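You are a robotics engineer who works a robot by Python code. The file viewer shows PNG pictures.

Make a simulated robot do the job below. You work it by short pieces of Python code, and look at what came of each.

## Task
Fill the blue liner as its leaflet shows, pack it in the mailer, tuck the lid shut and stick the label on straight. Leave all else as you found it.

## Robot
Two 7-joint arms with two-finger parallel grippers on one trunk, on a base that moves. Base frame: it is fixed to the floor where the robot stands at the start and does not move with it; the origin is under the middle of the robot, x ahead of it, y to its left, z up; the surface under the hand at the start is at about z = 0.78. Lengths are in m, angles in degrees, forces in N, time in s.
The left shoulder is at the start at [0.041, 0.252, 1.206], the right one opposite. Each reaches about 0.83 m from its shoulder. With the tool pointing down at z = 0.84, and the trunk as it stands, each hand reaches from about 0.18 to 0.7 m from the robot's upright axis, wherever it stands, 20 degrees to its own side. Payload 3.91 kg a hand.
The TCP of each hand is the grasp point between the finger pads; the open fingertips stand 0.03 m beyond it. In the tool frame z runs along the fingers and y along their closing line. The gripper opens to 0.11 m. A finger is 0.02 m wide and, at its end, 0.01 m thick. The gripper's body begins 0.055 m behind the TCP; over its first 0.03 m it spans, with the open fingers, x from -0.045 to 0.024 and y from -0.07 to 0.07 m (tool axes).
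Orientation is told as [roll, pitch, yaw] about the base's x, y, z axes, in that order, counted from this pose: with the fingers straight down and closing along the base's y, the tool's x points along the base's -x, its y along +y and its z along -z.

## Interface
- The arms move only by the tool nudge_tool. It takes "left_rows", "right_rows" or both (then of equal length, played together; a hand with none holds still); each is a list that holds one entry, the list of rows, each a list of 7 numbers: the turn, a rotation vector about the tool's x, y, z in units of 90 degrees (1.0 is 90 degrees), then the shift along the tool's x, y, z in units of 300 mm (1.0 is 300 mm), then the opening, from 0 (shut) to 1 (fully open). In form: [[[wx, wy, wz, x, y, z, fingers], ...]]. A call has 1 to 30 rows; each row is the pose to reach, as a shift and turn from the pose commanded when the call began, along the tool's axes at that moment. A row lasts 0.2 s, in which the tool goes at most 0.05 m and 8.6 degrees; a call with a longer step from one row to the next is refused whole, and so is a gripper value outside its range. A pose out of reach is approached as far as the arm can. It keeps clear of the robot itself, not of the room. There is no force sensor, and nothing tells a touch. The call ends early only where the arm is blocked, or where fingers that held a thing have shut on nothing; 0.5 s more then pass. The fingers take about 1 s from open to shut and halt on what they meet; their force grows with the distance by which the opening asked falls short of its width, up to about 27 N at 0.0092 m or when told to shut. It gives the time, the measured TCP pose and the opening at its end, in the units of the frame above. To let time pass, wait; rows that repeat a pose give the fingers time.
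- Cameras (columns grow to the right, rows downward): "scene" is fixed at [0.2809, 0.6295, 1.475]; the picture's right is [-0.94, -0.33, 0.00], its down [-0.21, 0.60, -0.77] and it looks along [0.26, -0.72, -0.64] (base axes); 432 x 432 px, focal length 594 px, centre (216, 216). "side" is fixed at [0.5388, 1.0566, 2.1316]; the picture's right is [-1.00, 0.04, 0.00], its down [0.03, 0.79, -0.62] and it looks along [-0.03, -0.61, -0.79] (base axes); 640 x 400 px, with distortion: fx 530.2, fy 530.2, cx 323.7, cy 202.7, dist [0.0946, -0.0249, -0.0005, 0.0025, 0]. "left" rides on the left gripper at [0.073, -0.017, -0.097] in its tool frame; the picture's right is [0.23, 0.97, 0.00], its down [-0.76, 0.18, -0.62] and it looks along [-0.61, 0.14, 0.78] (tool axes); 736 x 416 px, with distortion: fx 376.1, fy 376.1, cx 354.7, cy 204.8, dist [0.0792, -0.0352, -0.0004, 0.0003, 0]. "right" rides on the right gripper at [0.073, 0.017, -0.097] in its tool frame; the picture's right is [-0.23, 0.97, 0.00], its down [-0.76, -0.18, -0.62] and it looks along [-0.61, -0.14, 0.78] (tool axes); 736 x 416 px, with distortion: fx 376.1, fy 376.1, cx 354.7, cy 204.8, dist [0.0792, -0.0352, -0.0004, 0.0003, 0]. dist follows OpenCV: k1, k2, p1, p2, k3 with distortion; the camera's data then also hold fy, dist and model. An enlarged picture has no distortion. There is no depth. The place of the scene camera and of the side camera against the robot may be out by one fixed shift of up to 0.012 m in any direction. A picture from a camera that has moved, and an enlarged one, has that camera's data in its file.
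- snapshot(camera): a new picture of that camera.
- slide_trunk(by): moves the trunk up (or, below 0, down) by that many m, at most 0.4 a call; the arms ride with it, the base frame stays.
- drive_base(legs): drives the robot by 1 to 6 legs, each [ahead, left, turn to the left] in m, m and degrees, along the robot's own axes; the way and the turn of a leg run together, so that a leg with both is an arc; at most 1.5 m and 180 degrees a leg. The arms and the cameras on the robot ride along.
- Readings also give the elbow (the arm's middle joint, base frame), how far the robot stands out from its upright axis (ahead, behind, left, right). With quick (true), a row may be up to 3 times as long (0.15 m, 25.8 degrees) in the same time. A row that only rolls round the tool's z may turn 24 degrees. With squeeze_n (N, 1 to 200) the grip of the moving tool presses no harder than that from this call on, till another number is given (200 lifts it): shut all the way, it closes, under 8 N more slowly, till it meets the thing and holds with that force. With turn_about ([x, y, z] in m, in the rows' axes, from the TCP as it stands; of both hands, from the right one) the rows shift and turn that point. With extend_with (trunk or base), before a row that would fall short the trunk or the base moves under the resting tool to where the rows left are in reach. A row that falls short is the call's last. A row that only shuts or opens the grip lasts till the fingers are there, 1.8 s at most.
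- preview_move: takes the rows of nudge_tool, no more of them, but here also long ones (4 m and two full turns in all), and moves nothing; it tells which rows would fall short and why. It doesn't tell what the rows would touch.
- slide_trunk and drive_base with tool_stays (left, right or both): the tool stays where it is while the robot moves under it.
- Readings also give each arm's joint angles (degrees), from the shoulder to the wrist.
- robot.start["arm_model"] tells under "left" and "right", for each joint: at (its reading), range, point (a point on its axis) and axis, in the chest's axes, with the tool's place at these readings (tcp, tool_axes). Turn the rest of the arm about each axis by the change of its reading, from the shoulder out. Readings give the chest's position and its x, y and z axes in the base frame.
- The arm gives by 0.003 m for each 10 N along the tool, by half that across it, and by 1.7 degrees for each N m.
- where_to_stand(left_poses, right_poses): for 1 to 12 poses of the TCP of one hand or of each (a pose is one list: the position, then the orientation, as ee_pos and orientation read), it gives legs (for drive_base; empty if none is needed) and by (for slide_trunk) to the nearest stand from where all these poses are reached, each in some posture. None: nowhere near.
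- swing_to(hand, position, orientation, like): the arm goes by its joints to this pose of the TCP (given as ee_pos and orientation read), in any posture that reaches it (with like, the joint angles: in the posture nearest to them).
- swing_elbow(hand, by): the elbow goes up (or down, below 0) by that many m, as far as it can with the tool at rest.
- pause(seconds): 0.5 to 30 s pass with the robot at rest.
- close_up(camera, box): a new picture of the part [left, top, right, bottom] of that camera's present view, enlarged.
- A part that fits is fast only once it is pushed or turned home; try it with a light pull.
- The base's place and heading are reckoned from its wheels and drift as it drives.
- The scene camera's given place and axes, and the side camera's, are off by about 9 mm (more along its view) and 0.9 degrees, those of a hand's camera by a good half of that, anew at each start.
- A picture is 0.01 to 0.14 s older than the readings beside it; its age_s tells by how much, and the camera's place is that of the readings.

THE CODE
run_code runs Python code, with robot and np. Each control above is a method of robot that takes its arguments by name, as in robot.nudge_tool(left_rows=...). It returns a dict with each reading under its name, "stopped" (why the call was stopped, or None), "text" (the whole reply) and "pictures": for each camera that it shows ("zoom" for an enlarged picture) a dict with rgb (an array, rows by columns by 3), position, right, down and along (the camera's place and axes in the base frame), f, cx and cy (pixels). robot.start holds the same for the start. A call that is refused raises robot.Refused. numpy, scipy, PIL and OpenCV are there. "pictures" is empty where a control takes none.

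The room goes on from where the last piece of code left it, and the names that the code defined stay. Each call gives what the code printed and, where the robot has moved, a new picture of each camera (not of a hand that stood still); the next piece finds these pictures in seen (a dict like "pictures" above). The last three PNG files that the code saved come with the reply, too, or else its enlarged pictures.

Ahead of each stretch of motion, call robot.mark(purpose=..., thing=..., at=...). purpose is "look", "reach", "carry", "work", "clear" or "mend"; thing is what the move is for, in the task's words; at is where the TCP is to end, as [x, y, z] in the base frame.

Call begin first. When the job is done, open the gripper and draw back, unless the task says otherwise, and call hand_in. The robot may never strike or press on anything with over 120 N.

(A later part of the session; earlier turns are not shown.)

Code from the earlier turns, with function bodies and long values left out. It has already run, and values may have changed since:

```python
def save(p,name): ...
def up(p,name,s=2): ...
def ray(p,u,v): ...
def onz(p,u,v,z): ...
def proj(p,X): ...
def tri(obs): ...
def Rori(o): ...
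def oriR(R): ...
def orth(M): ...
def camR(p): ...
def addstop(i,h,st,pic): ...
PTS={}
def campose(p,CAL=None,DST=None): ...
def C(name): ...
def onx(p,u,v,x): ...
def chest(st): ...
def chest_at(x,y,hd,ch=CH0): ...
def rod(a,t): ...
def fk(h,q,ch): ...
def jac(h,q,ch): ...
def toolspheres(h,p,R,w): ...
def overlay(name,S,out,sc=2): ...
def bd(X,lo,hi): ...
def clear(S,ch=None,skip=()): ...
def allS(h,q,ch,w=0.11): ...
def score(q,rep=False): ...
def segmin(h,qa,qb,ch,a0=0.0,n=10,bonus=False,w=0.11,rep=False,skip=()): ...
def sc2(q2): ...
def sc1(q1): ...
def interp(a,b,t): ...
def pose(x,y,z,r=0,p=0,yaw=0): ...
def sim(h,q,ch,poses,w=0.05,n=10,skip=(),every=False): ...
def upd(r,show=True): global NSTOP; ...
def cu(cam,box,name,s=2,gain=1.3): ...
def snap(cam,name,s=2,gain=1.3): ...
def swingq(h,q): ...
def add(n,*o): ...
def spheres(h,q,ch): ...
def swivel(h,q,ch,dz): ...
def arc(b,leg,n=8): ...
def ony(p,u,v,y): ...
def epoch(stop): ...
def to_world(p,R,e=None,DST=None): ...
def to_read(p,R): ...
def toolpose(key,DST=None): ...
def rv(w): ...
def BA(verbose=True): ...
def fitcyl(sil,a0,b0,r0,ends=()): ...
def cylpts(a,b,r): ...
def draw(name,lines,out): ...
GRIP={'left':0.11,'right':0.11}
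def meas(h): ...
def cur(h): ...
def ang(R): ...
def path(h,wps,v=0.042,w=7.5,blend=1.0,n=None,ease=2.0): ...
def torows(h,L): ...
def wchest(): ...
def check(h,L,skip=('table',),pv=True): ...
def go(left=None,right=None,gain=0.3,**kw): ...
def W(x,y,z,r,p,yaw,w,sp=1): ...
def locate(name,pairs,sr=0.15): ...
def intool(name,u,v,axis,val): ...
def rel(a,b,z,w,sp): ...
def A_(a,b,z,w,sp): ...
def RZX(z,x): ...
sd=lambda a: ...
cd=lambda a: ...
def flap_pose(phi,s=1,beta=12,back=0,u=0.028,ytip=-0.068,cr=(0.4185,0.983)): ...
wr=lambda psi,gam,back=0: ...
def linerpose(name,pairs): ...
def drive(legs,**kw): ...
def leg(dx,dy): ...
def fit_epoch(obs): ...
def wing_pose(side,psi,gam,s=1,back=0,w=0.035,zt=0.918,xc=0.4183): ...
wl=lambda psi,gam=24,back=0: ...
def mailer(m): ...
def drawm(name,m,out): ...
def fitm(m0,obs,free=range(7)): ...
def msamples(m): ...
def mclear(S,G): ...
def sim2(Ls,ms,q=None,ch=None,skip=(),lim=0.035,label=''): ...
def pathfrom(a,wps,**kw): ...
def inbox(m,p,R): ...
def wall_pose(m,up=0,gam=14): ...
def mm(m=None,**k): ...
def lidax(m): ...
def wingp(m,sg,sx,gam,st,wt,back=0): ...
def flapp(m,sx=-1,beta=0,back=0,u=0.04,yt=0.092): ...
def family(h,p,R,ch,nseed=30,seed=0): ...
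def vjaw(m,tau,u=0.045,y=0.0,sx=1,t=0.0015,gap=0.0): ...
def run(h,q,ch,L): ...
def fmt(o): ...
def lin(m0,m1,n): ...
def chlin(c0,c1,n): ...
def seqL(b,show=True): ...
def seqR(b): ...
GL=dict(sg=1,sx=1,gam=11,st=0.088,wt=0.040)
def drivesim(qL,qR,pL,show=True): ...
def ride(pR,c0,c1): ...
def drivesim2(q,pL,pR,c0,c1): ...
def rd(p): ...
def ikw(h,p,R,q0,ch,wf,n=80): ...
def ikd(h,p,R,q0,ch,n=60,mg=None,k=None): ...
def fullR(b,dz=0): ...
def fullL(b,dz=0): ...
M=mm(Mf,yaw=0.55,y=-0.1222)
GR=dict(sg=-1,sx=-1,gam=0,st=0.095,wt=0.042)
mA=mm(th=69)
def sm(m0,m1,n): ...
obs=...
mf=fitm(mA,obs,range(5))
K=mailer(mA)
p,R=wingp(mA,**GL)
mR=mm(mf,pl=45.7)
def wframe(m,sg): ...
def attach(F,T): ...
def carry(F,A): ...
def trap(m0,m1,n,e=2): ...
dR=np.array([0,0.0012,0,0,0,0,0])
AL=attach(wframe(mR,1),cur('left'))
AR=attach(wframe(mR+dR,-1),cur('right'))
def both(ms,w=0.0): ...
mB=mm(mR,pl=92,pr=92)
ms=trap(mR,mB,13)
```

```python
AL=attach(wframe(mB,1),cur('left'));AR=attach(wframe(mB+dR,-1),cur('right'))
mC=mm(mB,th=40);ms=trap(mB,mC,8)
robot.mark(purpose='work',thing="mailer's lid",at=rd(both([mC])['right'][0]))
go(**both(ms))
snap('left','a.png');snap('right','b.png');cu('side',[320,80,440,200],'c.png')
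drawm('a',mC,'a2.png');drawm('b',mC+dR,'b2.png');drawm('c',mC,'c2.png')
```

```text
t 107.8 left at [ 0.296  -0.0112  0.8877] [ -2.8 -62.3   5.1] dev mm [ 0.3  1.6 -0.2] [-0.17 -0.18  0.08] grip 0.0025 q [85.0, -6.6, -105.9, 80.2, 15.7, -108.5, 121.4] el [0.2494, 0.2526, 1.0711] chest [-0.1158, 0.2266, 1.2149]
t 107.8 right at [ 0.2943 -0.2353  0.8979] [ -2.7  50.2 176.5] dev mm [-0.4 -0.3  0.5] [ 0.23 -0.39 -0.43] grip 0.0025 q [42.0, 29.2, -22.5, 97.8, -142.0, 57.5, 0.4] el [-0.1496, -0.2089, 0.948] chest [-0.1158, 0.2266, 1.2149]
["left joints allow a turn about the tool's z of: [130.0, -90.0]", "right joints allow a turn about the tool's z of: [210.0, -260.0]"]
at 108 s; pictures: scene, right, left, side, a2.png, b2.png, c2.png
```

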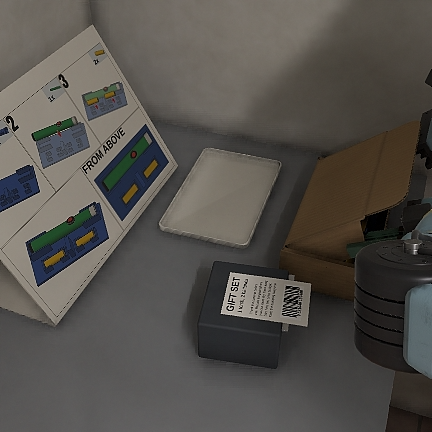

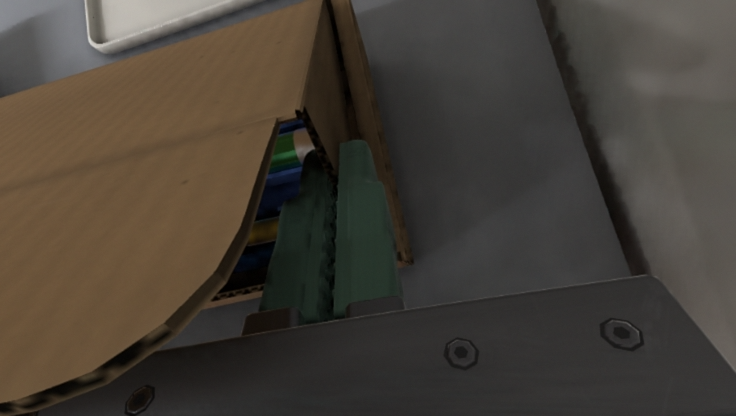

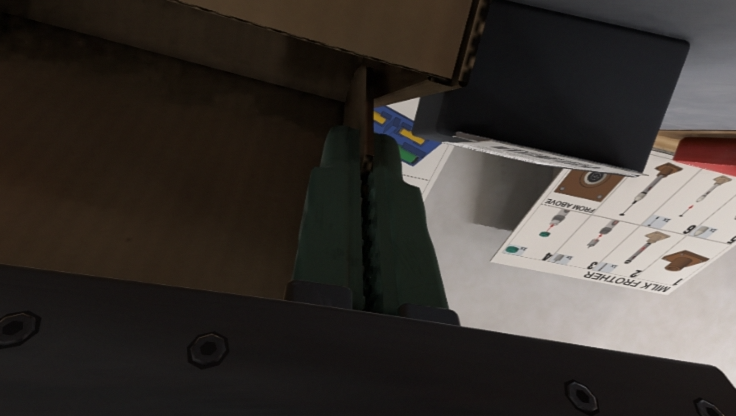

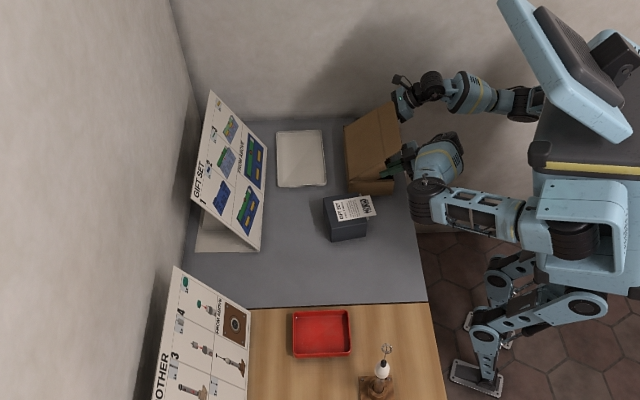

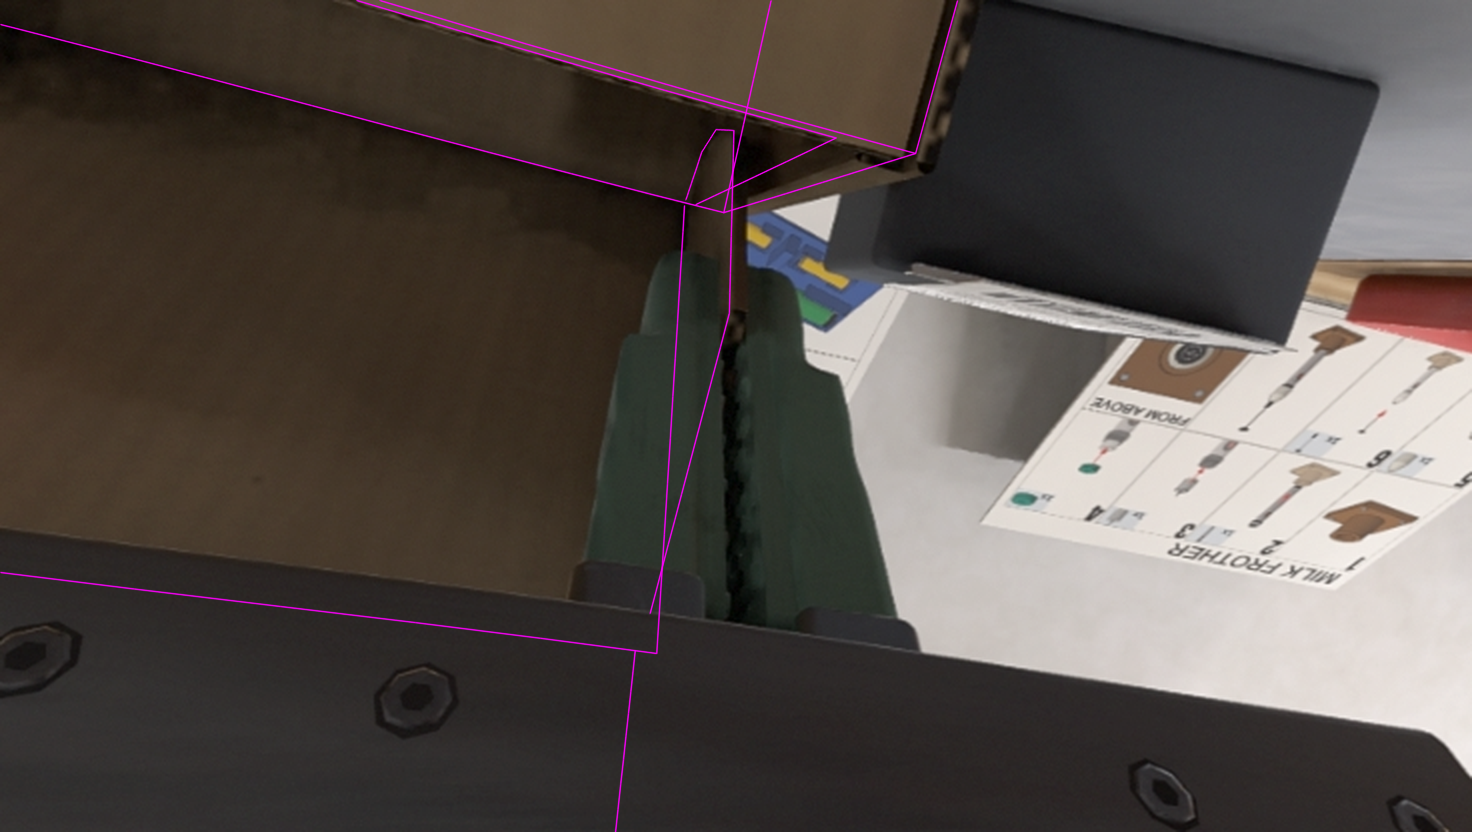

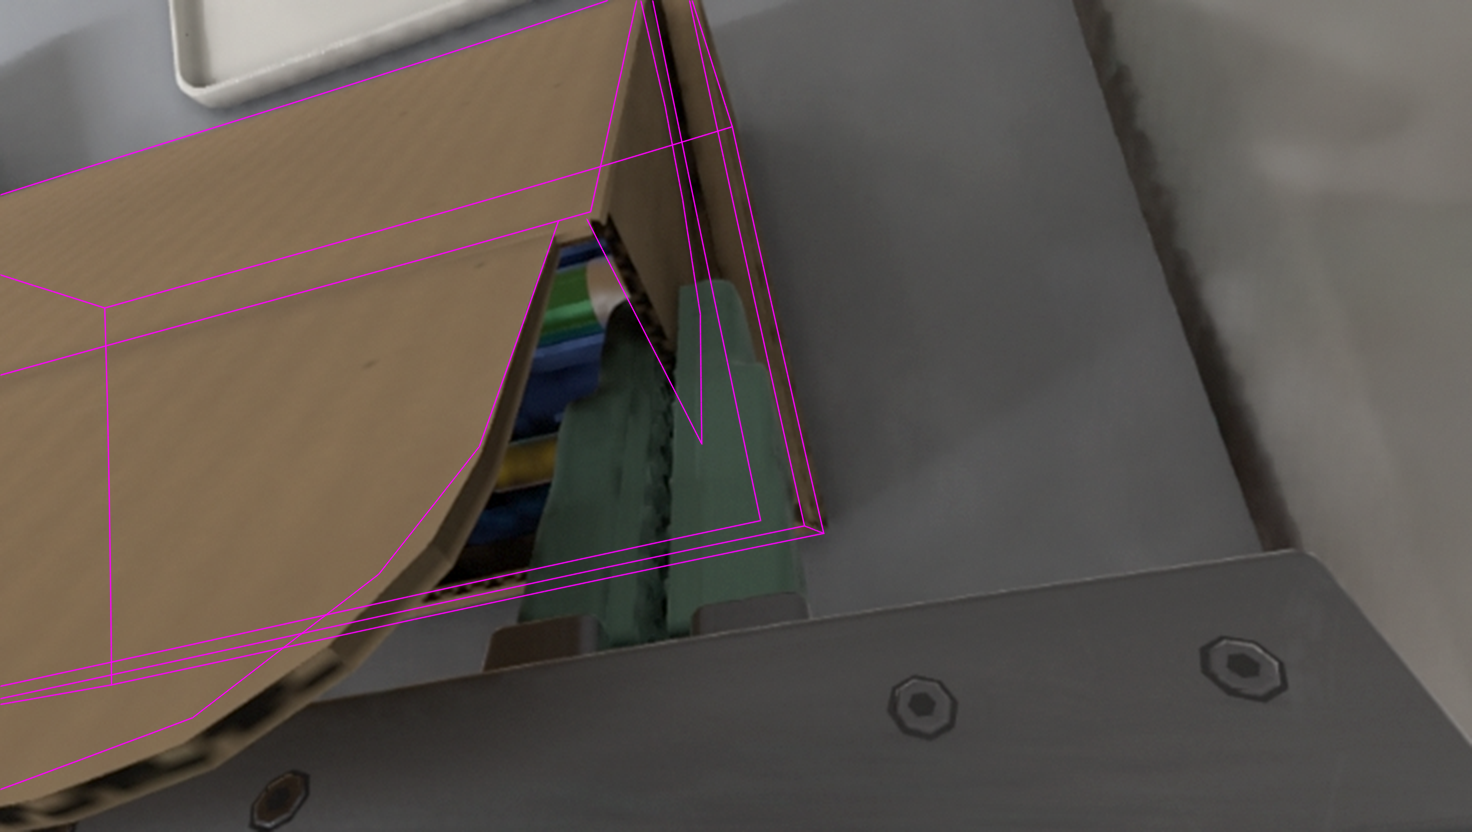

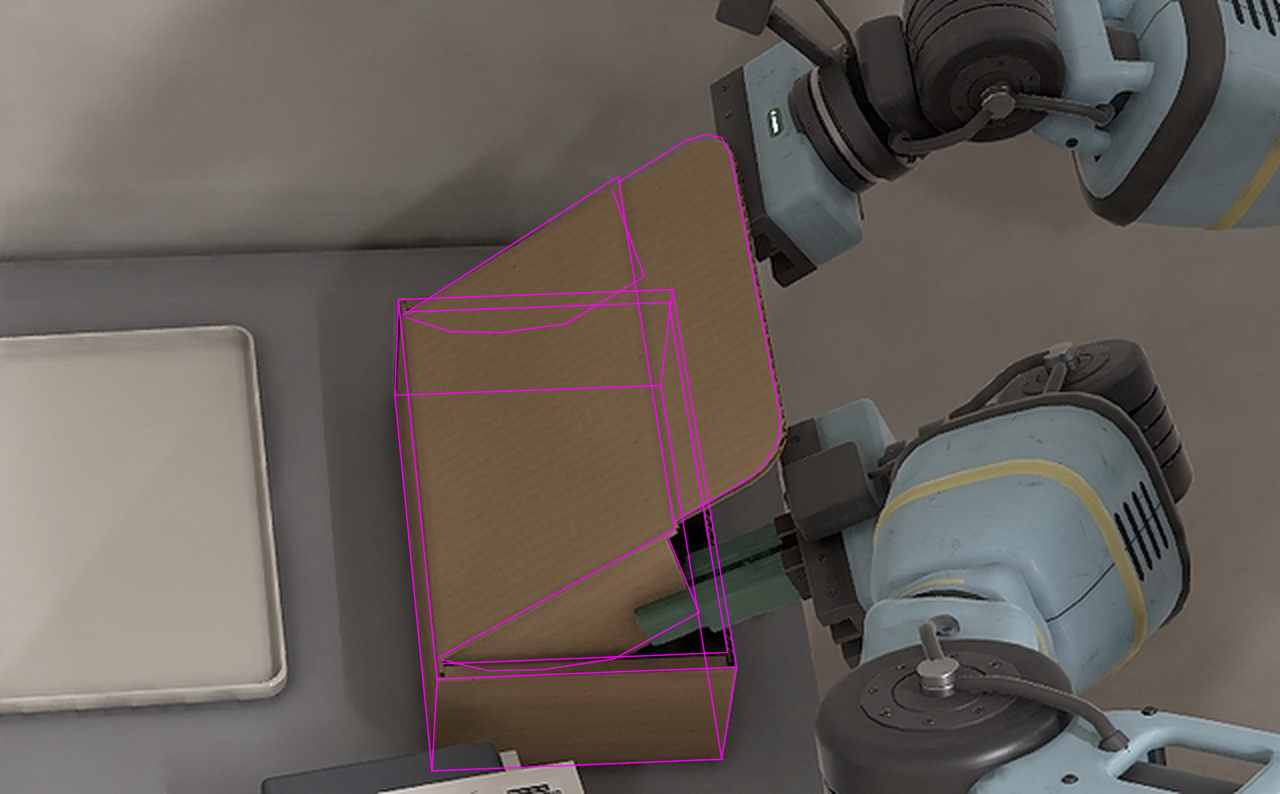

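```python
def toolboxes(h,w):
    sy=1 if h=='right' else -1
    B={'body':([-0.045,-0.071,-0.115],[0.024,0.071,-0.055]),'cam':([0.058,0.017*sy-0.02,-0.125],[0.1,0.017*sy+0.02,-0.085]),'wrist':([-0.045,-0.045,-0.22],[0.045,0.045,-0.115])}
    for s,nm in((1,'f+'),(-1,'f-')):
        a=sorted([s*w/2,s*(w/2+0.01)]);B[nm]=([-0.01,a[0],0.005],[0.01,a[1],0.03])
        a=sorted([s*w/2,s*(w/2+0.015)]);B[nm+'b']=([-0.01,a[0],-0.055],[0.01,a[1],0.005])
    return B
def labsamp():
    a,b,c,d=[np.array(PTS[k]) for k in('lab_NR','lab_NL','lab_FL','lab_FR')]
    return np.array([(1-u)*((1-v)*a+v*b)+u*((1-v)*d+v*c) for u in np.linspace(0,1,20) for v in np.linspace(0,1,14)])
LS=labsamp()
def fine(h,L,ms,lim=0.02,skip=(),lab=True):
    ms=[ms]*len(L) if np.ndim(ms)==1 else ms;o={};last=None
    for i,((p,R,w),m) in enumerate(zip(L,ms)):
        if last is None or not np.allclose(m,last):
            G=msamples(m);last=m
            if lab:G['label']=LS
        for k,g in G.items():
            X=(g-p)@R
            for nm,(lo,hi) in toolboxes(h,max(w,0.003)).items():
                if k in skip and nm[0]=='f':continue
                d=bd(X,lo,hi).min()
                if d<o.get(k,(1,))[0]:o[k]=(d,nm,i)
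    print('  fine',h,' '.join('%s %.4f(%s@%d)'%(k,*v) for k,v in o.items() if v[0]<lim))
obs=[('b','fR0',558,240),('b','FRt',827,524),('a','FLt',932,172),('c','BLt',440,678),('c','FLt',736,666),('c','BLb',434,768),('c','FLb',722,756),('c','cR',620,179),('c','cL',677,530),('c','BRt',401,300)]
mf=fitm(mC,obs,range(4))
mC=mm(mf,pl=89,pr=91);mD=mm(mC,ph=93,pr=89)
GF=dict(sx=-1,beta=14,u=0.038,yt=0.090)
p,R=cur('left')
LF=pathfrom((p,R,0.018),[(p-0.036*R[:,2],R,0.018,0.8),flapp(mC,back=0.05,**GF)+(0.02,),flapp(mC,**GF)+(0.018,0.7)])
q=sim2({'left':LF},mC);fine('left',LF,mC)
ms=trap(mC,mD,14);LG=[flapp(m,**GF)+(0.0,) for m in ms]
pr,Rr=cur('right')
for sx in(1,-1):
  for tau in(35,):
    v=vjaw(mD,tau,gap=0.012,sx=sx);print('vjaw',v[0],oriR(v[1]),v[2],vjaw(mD,tau)[2])
    RF=pathfrom((pr,Rr,0.018),[(pr-0.04*Rr[:,2],Rr,0.018),(pr-0.115*Rr[:,2],Rr,0.04)])
    q2=sim2({'right':RF},mC,q=q);fine('right',RF,mC)
    q3=sim2({'left':LG},ms,q=q2,skip=('flap',));fine('left',LG,ms,skip=('flap',))
    RG=pathfrom(RF[-1],[v]);q4=sim2({'right':RG},mD,q=q3,lim=0.06);fine('right',RG,mD)
```

```text
res [  2.  -2. -23.   8.  -2. -15.  -2.   3.   2.   4.  -1.   5.   1.   6.   2.   1.   0.   2.   0.   1.] 
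mailer [ 0.4164 -0.1213  0.2755 39.6048 92.     92.      0.    ]
 left 20 [ 108.   22. -131.  112.  -44.  -48.   83.] el [0.341 0.399 1.189] e0.000 torso 0.029@1 lid 0.017@7 flap 0.004@19 wingL -0.000@0 walls 0.023@0 arms 0.077
  fine left lid 0.0162(f+@6) flap 0.0090(f+@19) wingL 0.0039(f+@0) walls 0.0199(f+@0)
vjaw [ 0.2827 -0.122   0.9497] [ 35.      -0.     -89.7245] 0.06134611106574254 0.0482480910042982
 right 5 [  34.   41.  -13.  120. -135.   67.    8.] el [-0.222 -0.242  0.97 ] e0.000 lid 0.029@0 flap 0.010@0 wingR 0.004@0 walls 0.031@0 arms 0.136
  fine right flap 0.0140(body@0) wingR 0.0088(f-@0)
 left 14 [  88.   20. -128.   89.  -80.  -61.   12.] el [0.314 0.392 1.08 ] e0.000 disp 0.034@13 table 0.031@13 label 0.009@13 lid 0.030@13 wingL 0.001@13 walls 0.033@13 arms 0.183
  fine left wingL 0.0017(f-b@13) label 0.0112(body@13)
 right 15 [  65.   35.  -53.  110. -139.   78.  -59.] el [-0.091 -0.26   1.026] e0.000 wall 0.040@8 lid 0.009@12 flap 0.009@12 wingR 0.051@6 walls 0.054@14 arms 0.080
  fine right lid 0.0094(f+@11) flap 0.0091(f+@11)
vjaw [ 0.2827 -0.122   0.9497] [-35.       0.      90.2755] 0.06134611106574254 0.0482480910042982
 right 5 [  34.   41.  -13.  120. -135.   67.    8.] el [-0.222 -0.242  0.97 ] e0.000 lid 0.029@0 flap 0.010@0 wingR 0.004@0 walls 0.031@0 arms 0.136
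  fine right flap 0.0140(body@0) wingR 0.0088(f-@0)
 left 14 [  88.   20. -128.   89.  -80.  -61.   12.] el [0.314 0.392 1.08 ] e0.000 disp 0.034@13 table 0.031@13 label 0.009@13 lid 0.030@13 wingL 0.001@13 walls 0.033@13 arms 0.183
  fine left wingL 0.0017(f-b@13) label 0.0112(body@13)
 right 14 [  48.   16.  -26.  110. -154.   93.   99.] el [-0.084 -0.159  0.939] e0.000 lid 0.009@11 flap 0.009@11 walls 0.054@13 arms 0.080
  fine right lid 0.0093(f-@11) flap 0.0093(f-@11)
at 108 s; pictures: none, as the robot has not moved
```

```python
GF=dict(sx=-1,beta=14,u=0.037,yt=0.0935)
robot.mark(purpose='reach',thing="front flap of the mailer's lid",at=rd(flapp(mC,**GF)))
go(left=[cur('left')+(0.018,)],squeeze_n=200)
p,R=cur('left')
LF=path('left',[(p-0.036*R[:,2],R,0.018,0.8),flapp(mC,back=0.05,**GF)+(0.022,),flapp(mC,**GF)+(0.022,0.7)])
go(left=LF)
snap('left','a.png');snap('right','b.png');cu('side',[320,80,440,200],'c.png')
drawm('a',mC,'a2.png');drawm('b',mC,'b2.png');drawm('c',mC,'c2.png')
```

```text
t 108.3 left at [ 0.2961 -0.0123  0.8888] [ -2.6 -62.1   4.6] dev mm [ 0.3 -0.   0.9] [-0.06  0.03 -0.26] grip 0.0183 q [85.1, -6.7, -105.9, 80.1, 15.7, -108.2, 121.2] el [0.248, 0.2502, 1.0687] chest [-0.1158, 0.2263, 1.2149]
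["left joints allow a turn about the tool's z of: [130.0, -90.0]"]
t 112.9 left at [0.2776 0.0001 0.9634] [  78.7  -38.1 -161.9] dev mm [-0.2 -0.5 -0.4] [ 0.05 -0.09 -0.11] grip 0.0212 q [103.5, 26.3, -125.1, 111.9, -43.4, -44.0, 76.6] el [0.3456, 0.4207, 1.1643] chest [-0.1159, 0.2266, 1.2149]
["left joints allow a turn about the tool's z of: [270.0, -260.0]"]
at 113 s; pictures: scene, left, side, a2.png, b2.png, c2.png
```

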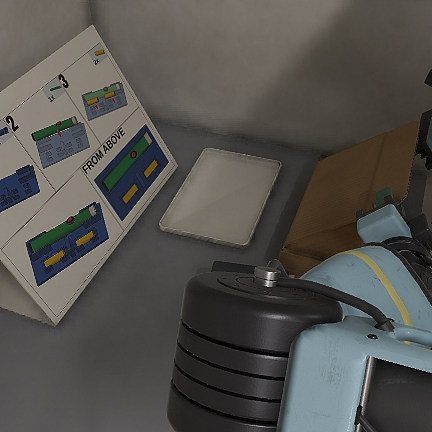

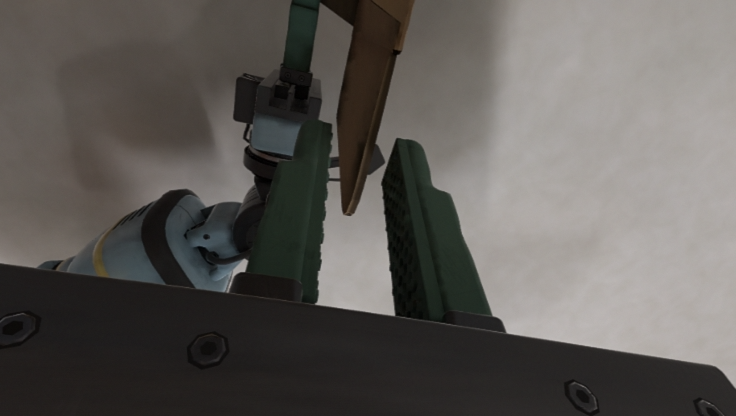

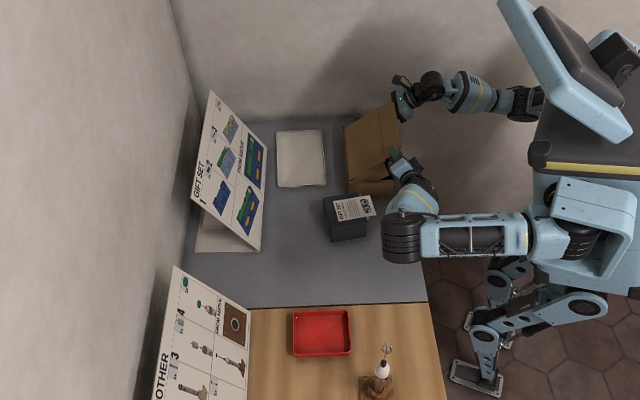

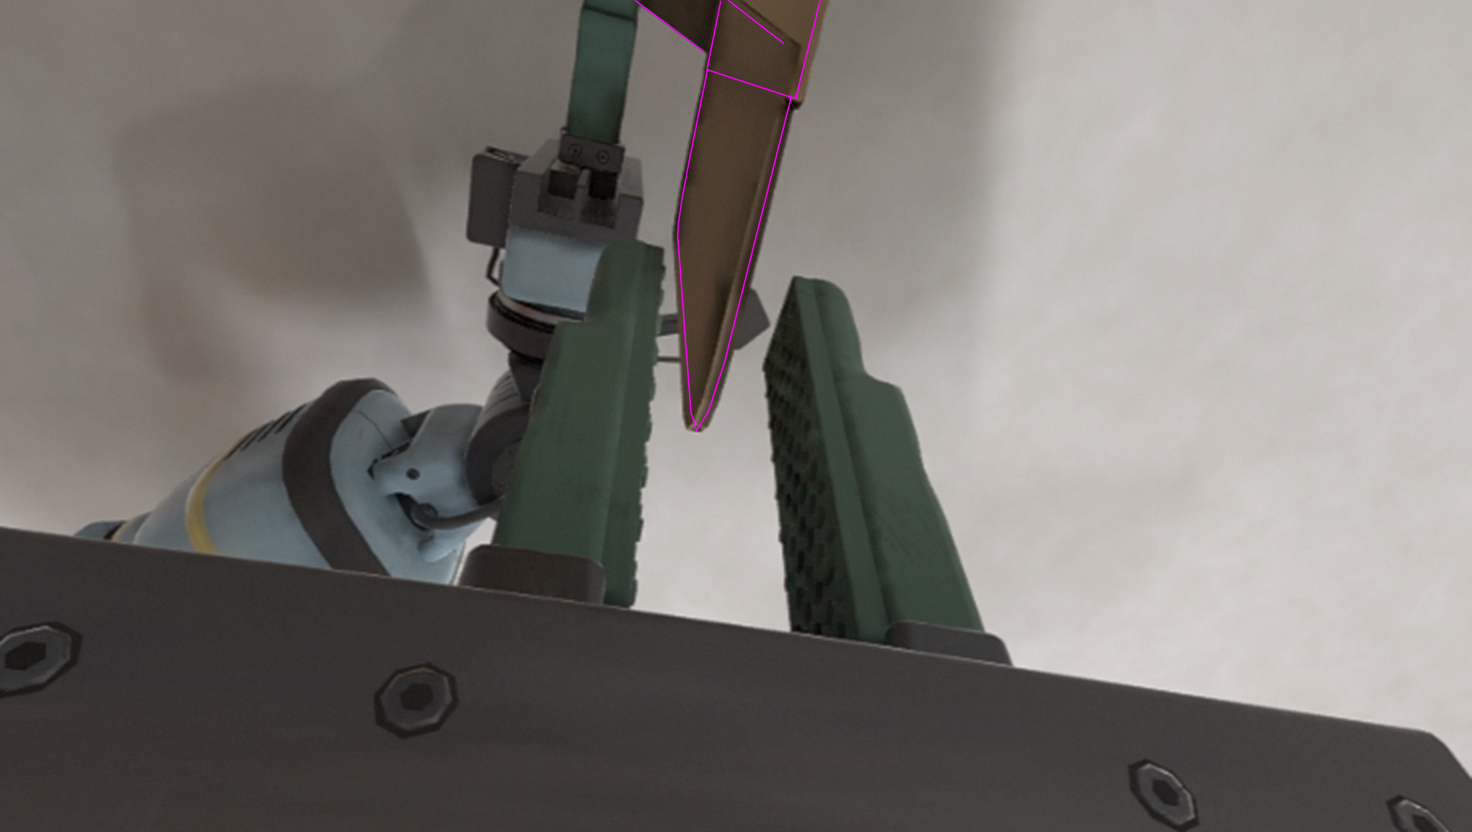

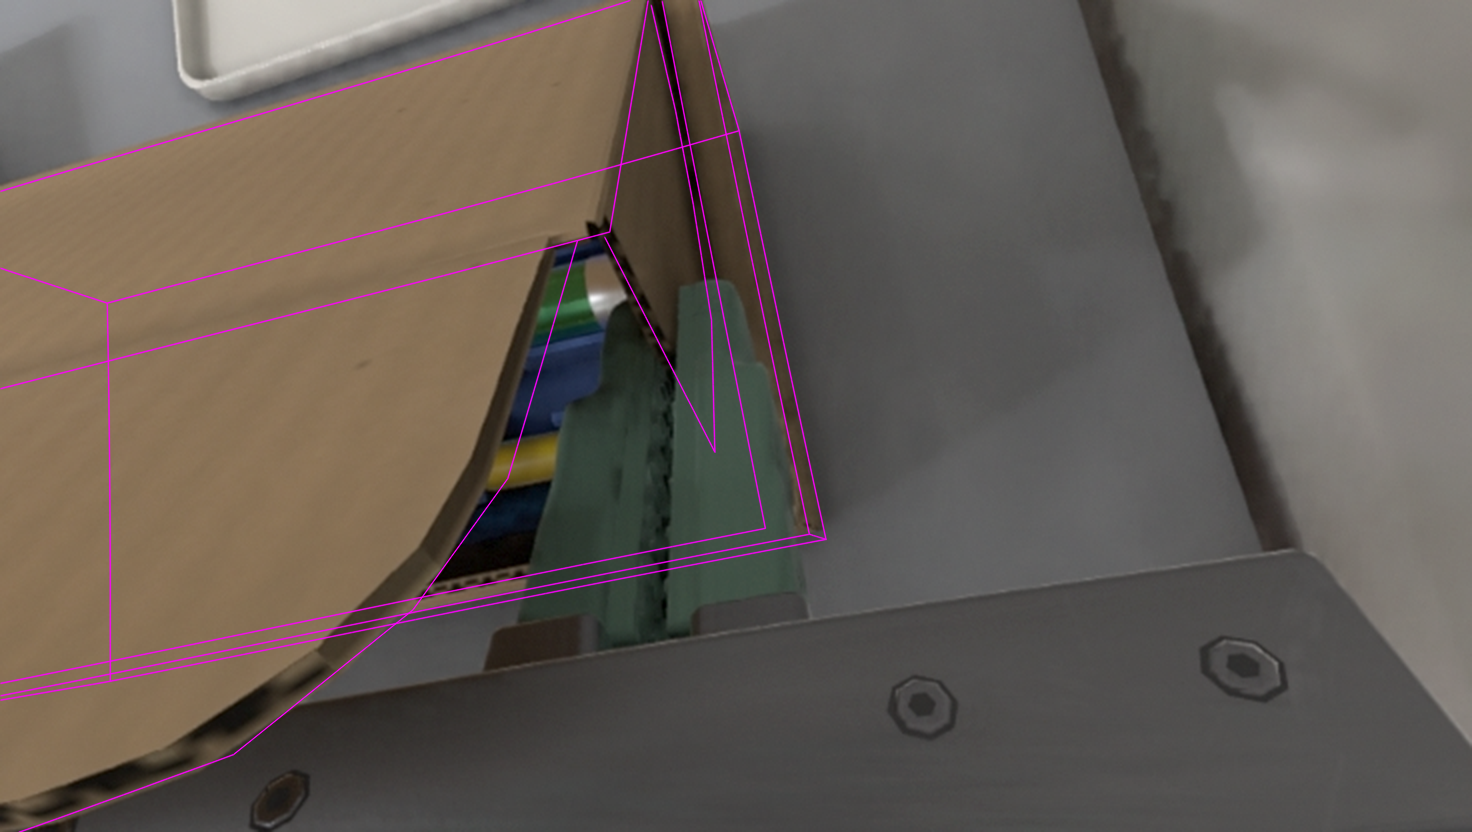

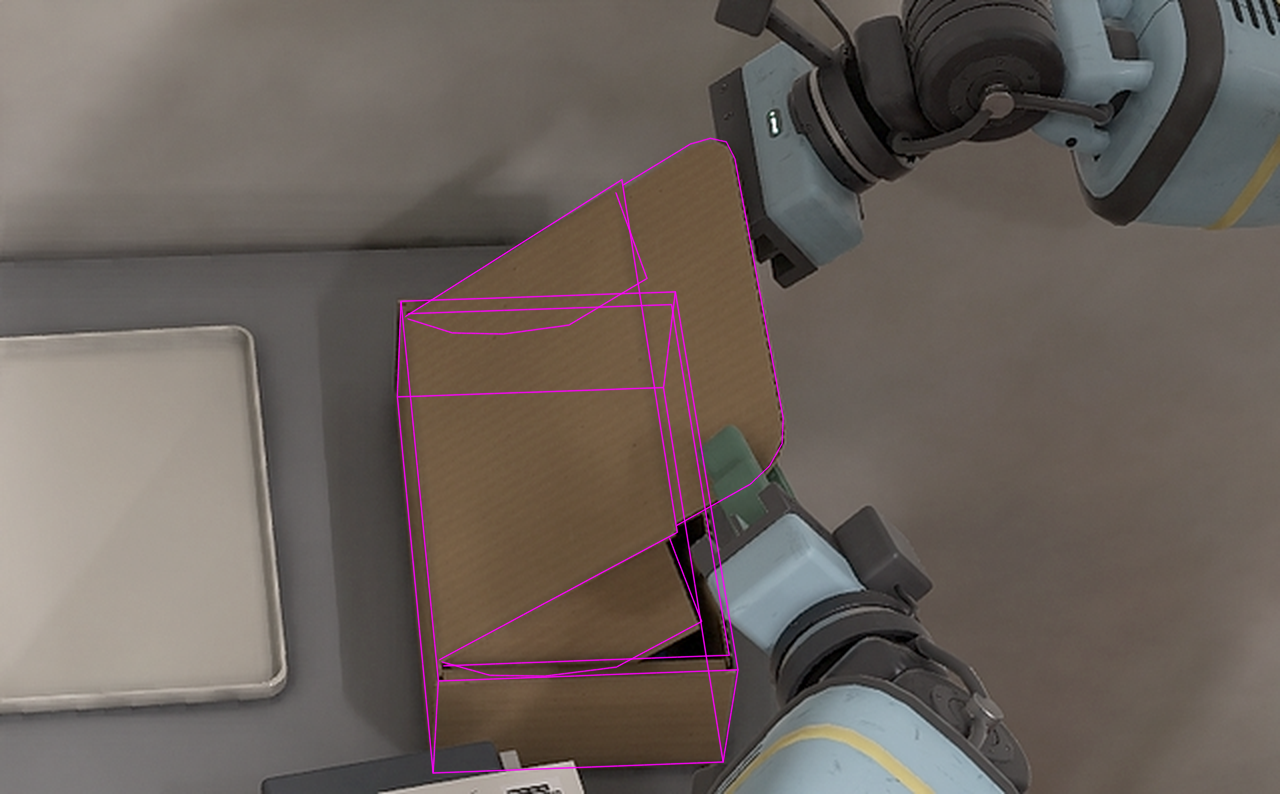

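```python
pr,Rr=cur('right')
robot.mark(purpose='clear',thing="right wing of the mailer's lid",at=rd((pr-0.118*Rr[:,2],Rr)))
go(right=[(pr,Rr,0.018)],squeeze_n=200,gain=0)
RF=path('right',[(pr-0.04*Rr[:,2],Rr,0.018),(pr-0.118*Rr[:,2],Rr,0.05)])
go(right=RF)
snap('left','a.png');snap('right','b.png');cu('side',[320,80,440,200],'c.png')
drawm('a',mC,'a2.png');drawm('b',mC,'b2.png');drawm('c',mC,'c2.png')
```

```text
t 113.5 right at [ 0.2942 -0.2344  0.8966] [ -2.   49.7 177.5] dev mm [-0.4  0.7 -0.9] [-0.26  0.28  0.16] grip 0.018 q [42.3, 29.2, -22.8, 97.7, -142.0, 58.1, 0.0] el [-0.1477, -0.2053, 0.9475] chest [-0.1156, 0.2265, 1.2148]
["right joints allow a turn about the tool's z of: [210.0, -260.0]"]
t 114.9 right at [ 0.2041 -0.2335  0.9724] [ -2.2  49.9 177.7] dev mm [-0.1  1.9 -0.9] [-0.15  0.07  0.51] grip 0.0504 q [33.4, 40.6, -12.3, 120.3, -134.9, 68.4, 6.8] el [-0.2204, -0.237, 0.9646] chest [-0.1155, 0.2264, 1.2146]
["right joints allow a turn about the tool's z of: [180.0, -210.0]"]
at 115 s; pictures: scene, right, side, a2.png, b2.png, c2.png
```

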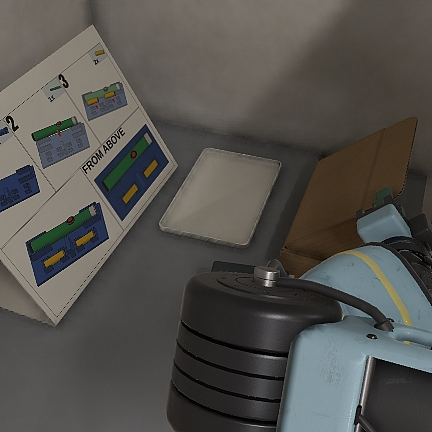

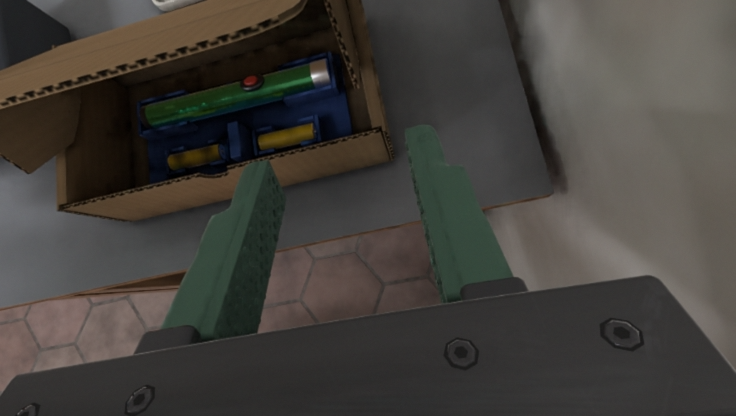

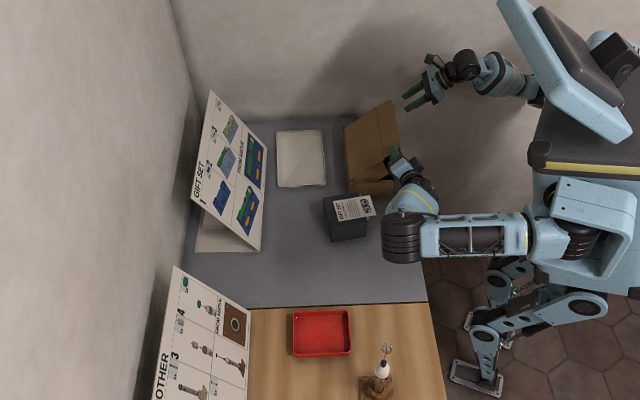

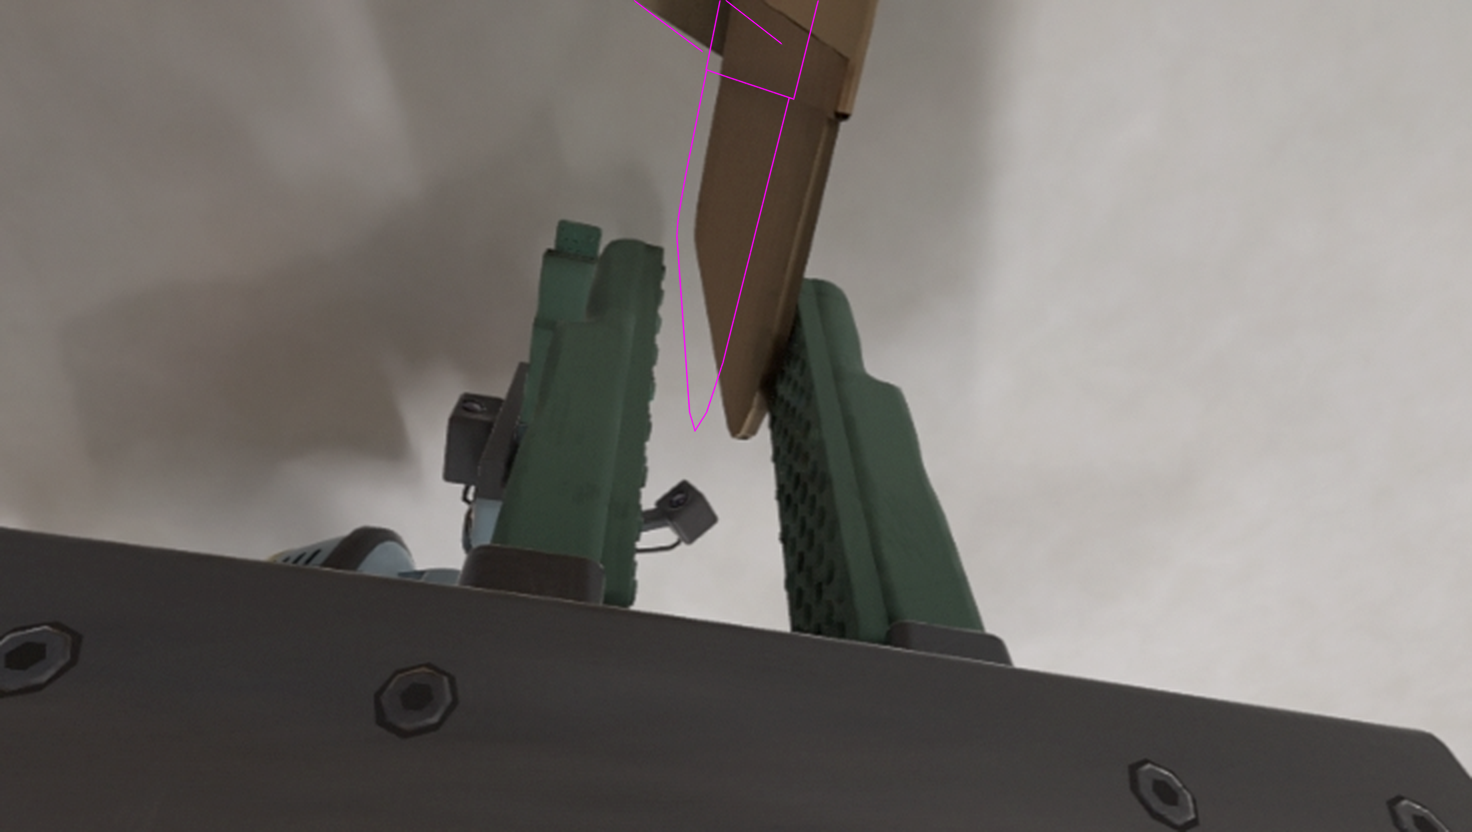

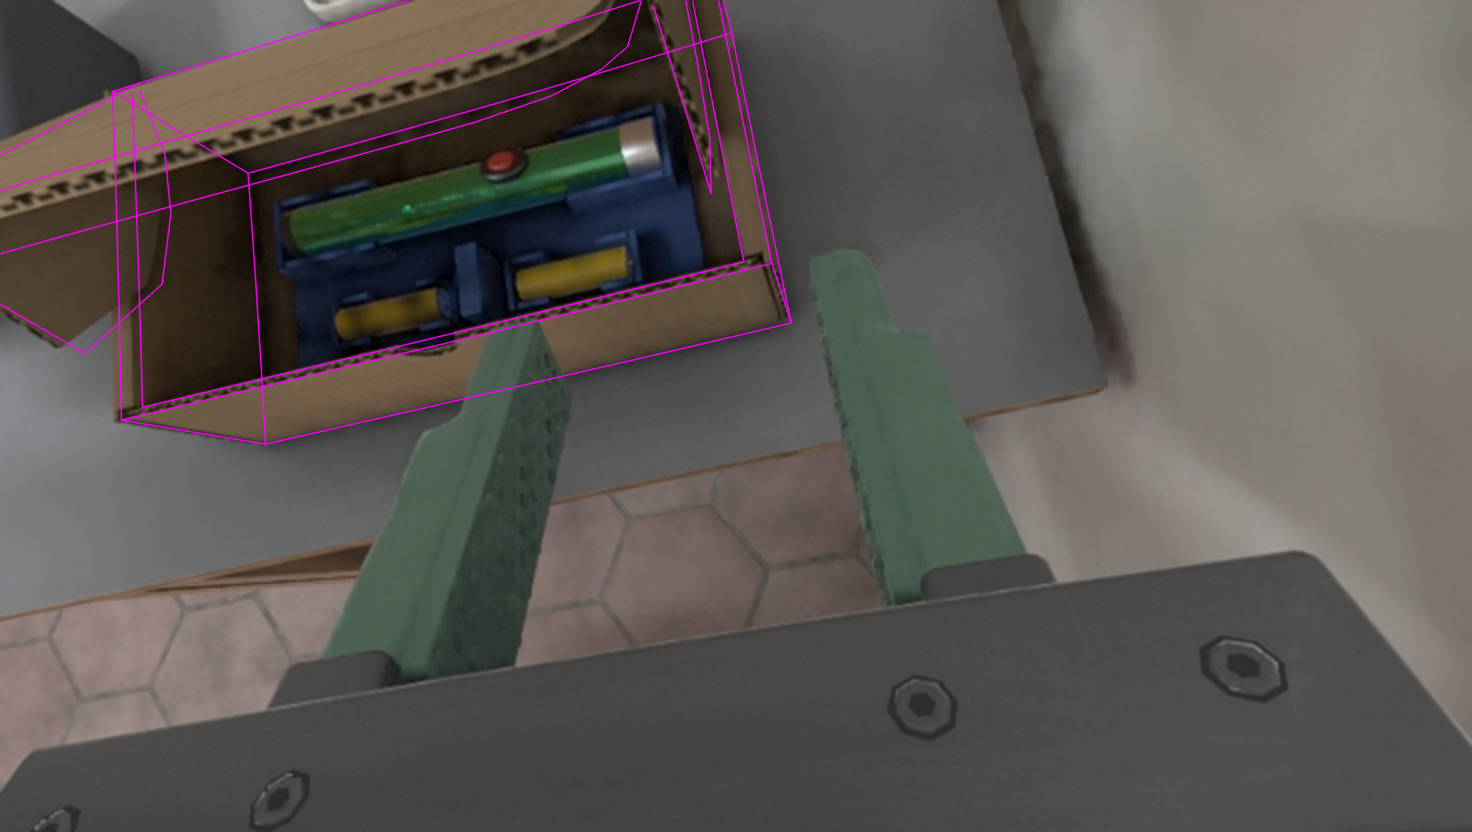

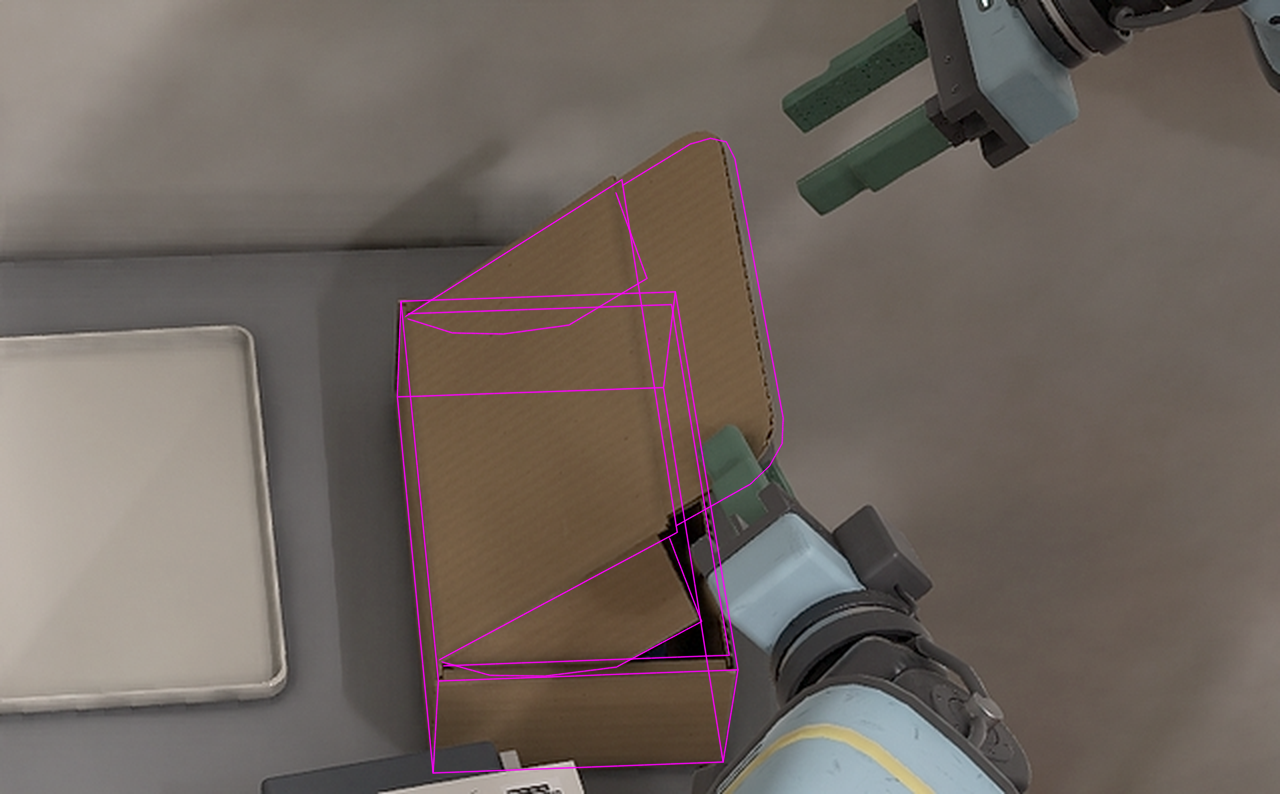

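```python
mD=mm(mC,ph=92,pr=89)
ms=trap(mC,mD,14);LG=[flapp(m,**GF)+(0.0,) for m in ms]
for sx in(-1,1):
  for tau in(14,20):
    v=vjaw(mD,tau,sx=sx);hv=(v[0]+[0,0,0.015],v[1],v[2]+0.006);print('vjaw',sx,tau,v[0],v[2])
    RG=path('right',[(v[0]+[-0.02,-0.02,0.05],interp(cur('right'),v,0.85)[1],hv[2]),hv])
    N=len(RG);ms2=ms+[mD]*(N-14)
    q=sim2({'left':LG,'right':RG},ms2,lim=0.06);fine('right',RG,ms2)
fine('left',LG,ms,skip=('flap',))
```

```text
vjaw -1 14 [ 0.3046 -0.1219  0.9369] 0.05779901825709404
 left 14 [  88.   21. -127.   90.  -80.  -60.   12.] el [0.315 0.4   1.078] e0.000 disp 0.035@14 table 0.033@13 label 0.010@14 lid 0.029@14 flap -0.004@0 wingL 0.004@14 walls 0.035@13 arms 0.083
 right 15 [  67.   16.  -39.   91. -140.  105.  106.] el [-0.014 -0.189  1.008] e0.000 lid 0.015@14 flap 0.004@3 arms 0.083
  fine right lid 0.0157(f-@14) flap 0.0031(f-@3)
vjaw -1 20 [ 0.2989 -0.1219  0.9382] 0.0539384569675418
 left 14 [  88.   21. -127.   90.  -80.  -60.   12.] el [0.315 0.4   1.078] e0.000 disp 0.035@14 table 0.033@13 label 0.010@14 lid 0.029@14 flap -0.004@0 wingL 0.004@14 walls 0.035@13 arms 0.083
 right 15 [  62.   17.  -36.   98. -143.  102.  106.] el [-0.033 -0.189  0.992] e0.000 lid 0.014@14 flap 0.005@3 arms 0.083
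  fine right lid 0.0160(f-@14) flap 0.0050(f-@3)
vjaw 1 14 [ 0.3046 -0.1219  0.9369] 0.05779901825709404
 left 14 [  88.   21. -127.   90.  -80.  -60.   12.] el [0.315 0.4   1.078] e0.000 disp 0.035@14 table 0.033@13 label 0.010@14 lid 0.029@14 flap -0.004@0 wingL 0.004@14 walls 0.035@13 arms 0.083
 right 15 [  78.   25.  -58.   91. -125.   94.  -64.] el [-0.018 -0.238  1.063] e0.000 wall 0.037@6 lid 0.015@14 flap 0.010@4 wingR 0.052@6 arms 0.083
  fine right lid 0.0157(f+@14) flap 0.0096(f-@3)
vjaw 1 20 [ 0.2989 -0.1219  0.9382] 0.0539384569675418
 left 14 [  88.   21. -127.   90.  -80.  -60.   12.] el [0.315 0.4   1.078] e0.000 disp 0.035@14 table 0.033@13 label 0.010@14 lid 0.029@14 flap -0.004@0 wingL 0.004@14 walls 0.035@13 arms 0.083
 right 15 [  74.   28.  -55.   98. -129.   91.  -63.] el [-0.037 -0.244  1.048] e0.000 wall 0.036@7 lid 0.014@14 flap 0.011@4 wingR 0.056@6 arms 0.083
  fine right lid 0.0160(f+@14) flap 0.0105(f-@3)
  fine left wingL 0.0041(f-@13) label 0.0114(body@13)
at 115 s; pictures: none, as the robot has not moved
```

```python
TAU=15
v=vjaw(mD,TAU,sx=-1);hv=(v[0]+[0,0,0.012],v[1],v[2]+0.002)
RG=[cur('right')+(GRIP['right'],)]*3+path('right',[(v[0]+[-0.025,-0.02,0.05],interp(cur('right'),v,0.85)[1],hv[2]),hv])
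ms2=ms+[mD]*(len(RG)-14);fine('right',RG,ms2)
robot.mark(purpose='work',thing="front flap of the mailer's lid",at=rd(LG[-1]))
go(left=[cur('left')+(0.0,)],squeeze_n=22,gain=0)
go(left=LG,right=RG)
snap('left','a.png');snap('right','b.png');cu('side',[320,100,430,205],'c.png')
drawm('a',mD,'a2.png');drawm('b',mD,'b2.png');drawm('c',mD,'c2.png')
```

```text
fine right lid 0.0118(f-@17) flap 0.0099(f+@17)
t 116.1 left at [ 0.2771 -0.0002  0.9649] [  78.4  -38.1 -161.6] dev mm [-0.6 -0.6  1.2] [ 0.2  -0.04  0.04] grip 0.0019 q [103.9, 26.3, -125.1, 112.2, -42.6, -44.1, 76.1] el [0.3456, 0.421, 1.1639] chest [-0.1155, 0.2264, 1.2146]
["left joints allow a turn about the tool's z of: [270.0, -260.0]"]
t 120.2 left at [0.2874 0.0018 0.8983] [ 105.5   49.5 -158.5] dev mm [ 2.5  1.1 -2.2] [0.88 1.12 0.42] grip 0.0023 q [86.7, 21.8, -125.2, 90.3, -80.2, -57.9, 11.7] el [0.3161, 0.4078, 1.0709] chest [-0.1157, 0.2263, 1.2145]
t 120.2 right at [ 0.3031 -0.1227  0.9518] [-15.3   0.1  90.2] dev mm [-0.5 -0.8  2.6] [-0.1  -0.31 -0.06] grip 0.0587 q [67.9, 18.9, -42.6, 92.9, -137.1, 102.2, 108.8] el [-0.017, -0.2036, 1.0136] chest [-0.1157, 0.2263, 1.2145]
["left joints allow a turn about the tool's z of: [190.0, -160.0]", "right joints allow a turn about the tool's z of: [80.0, -300.0]"]
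at 120 s; pictures: scene, right, left, side, a2.png, b2.png, c2.png
```

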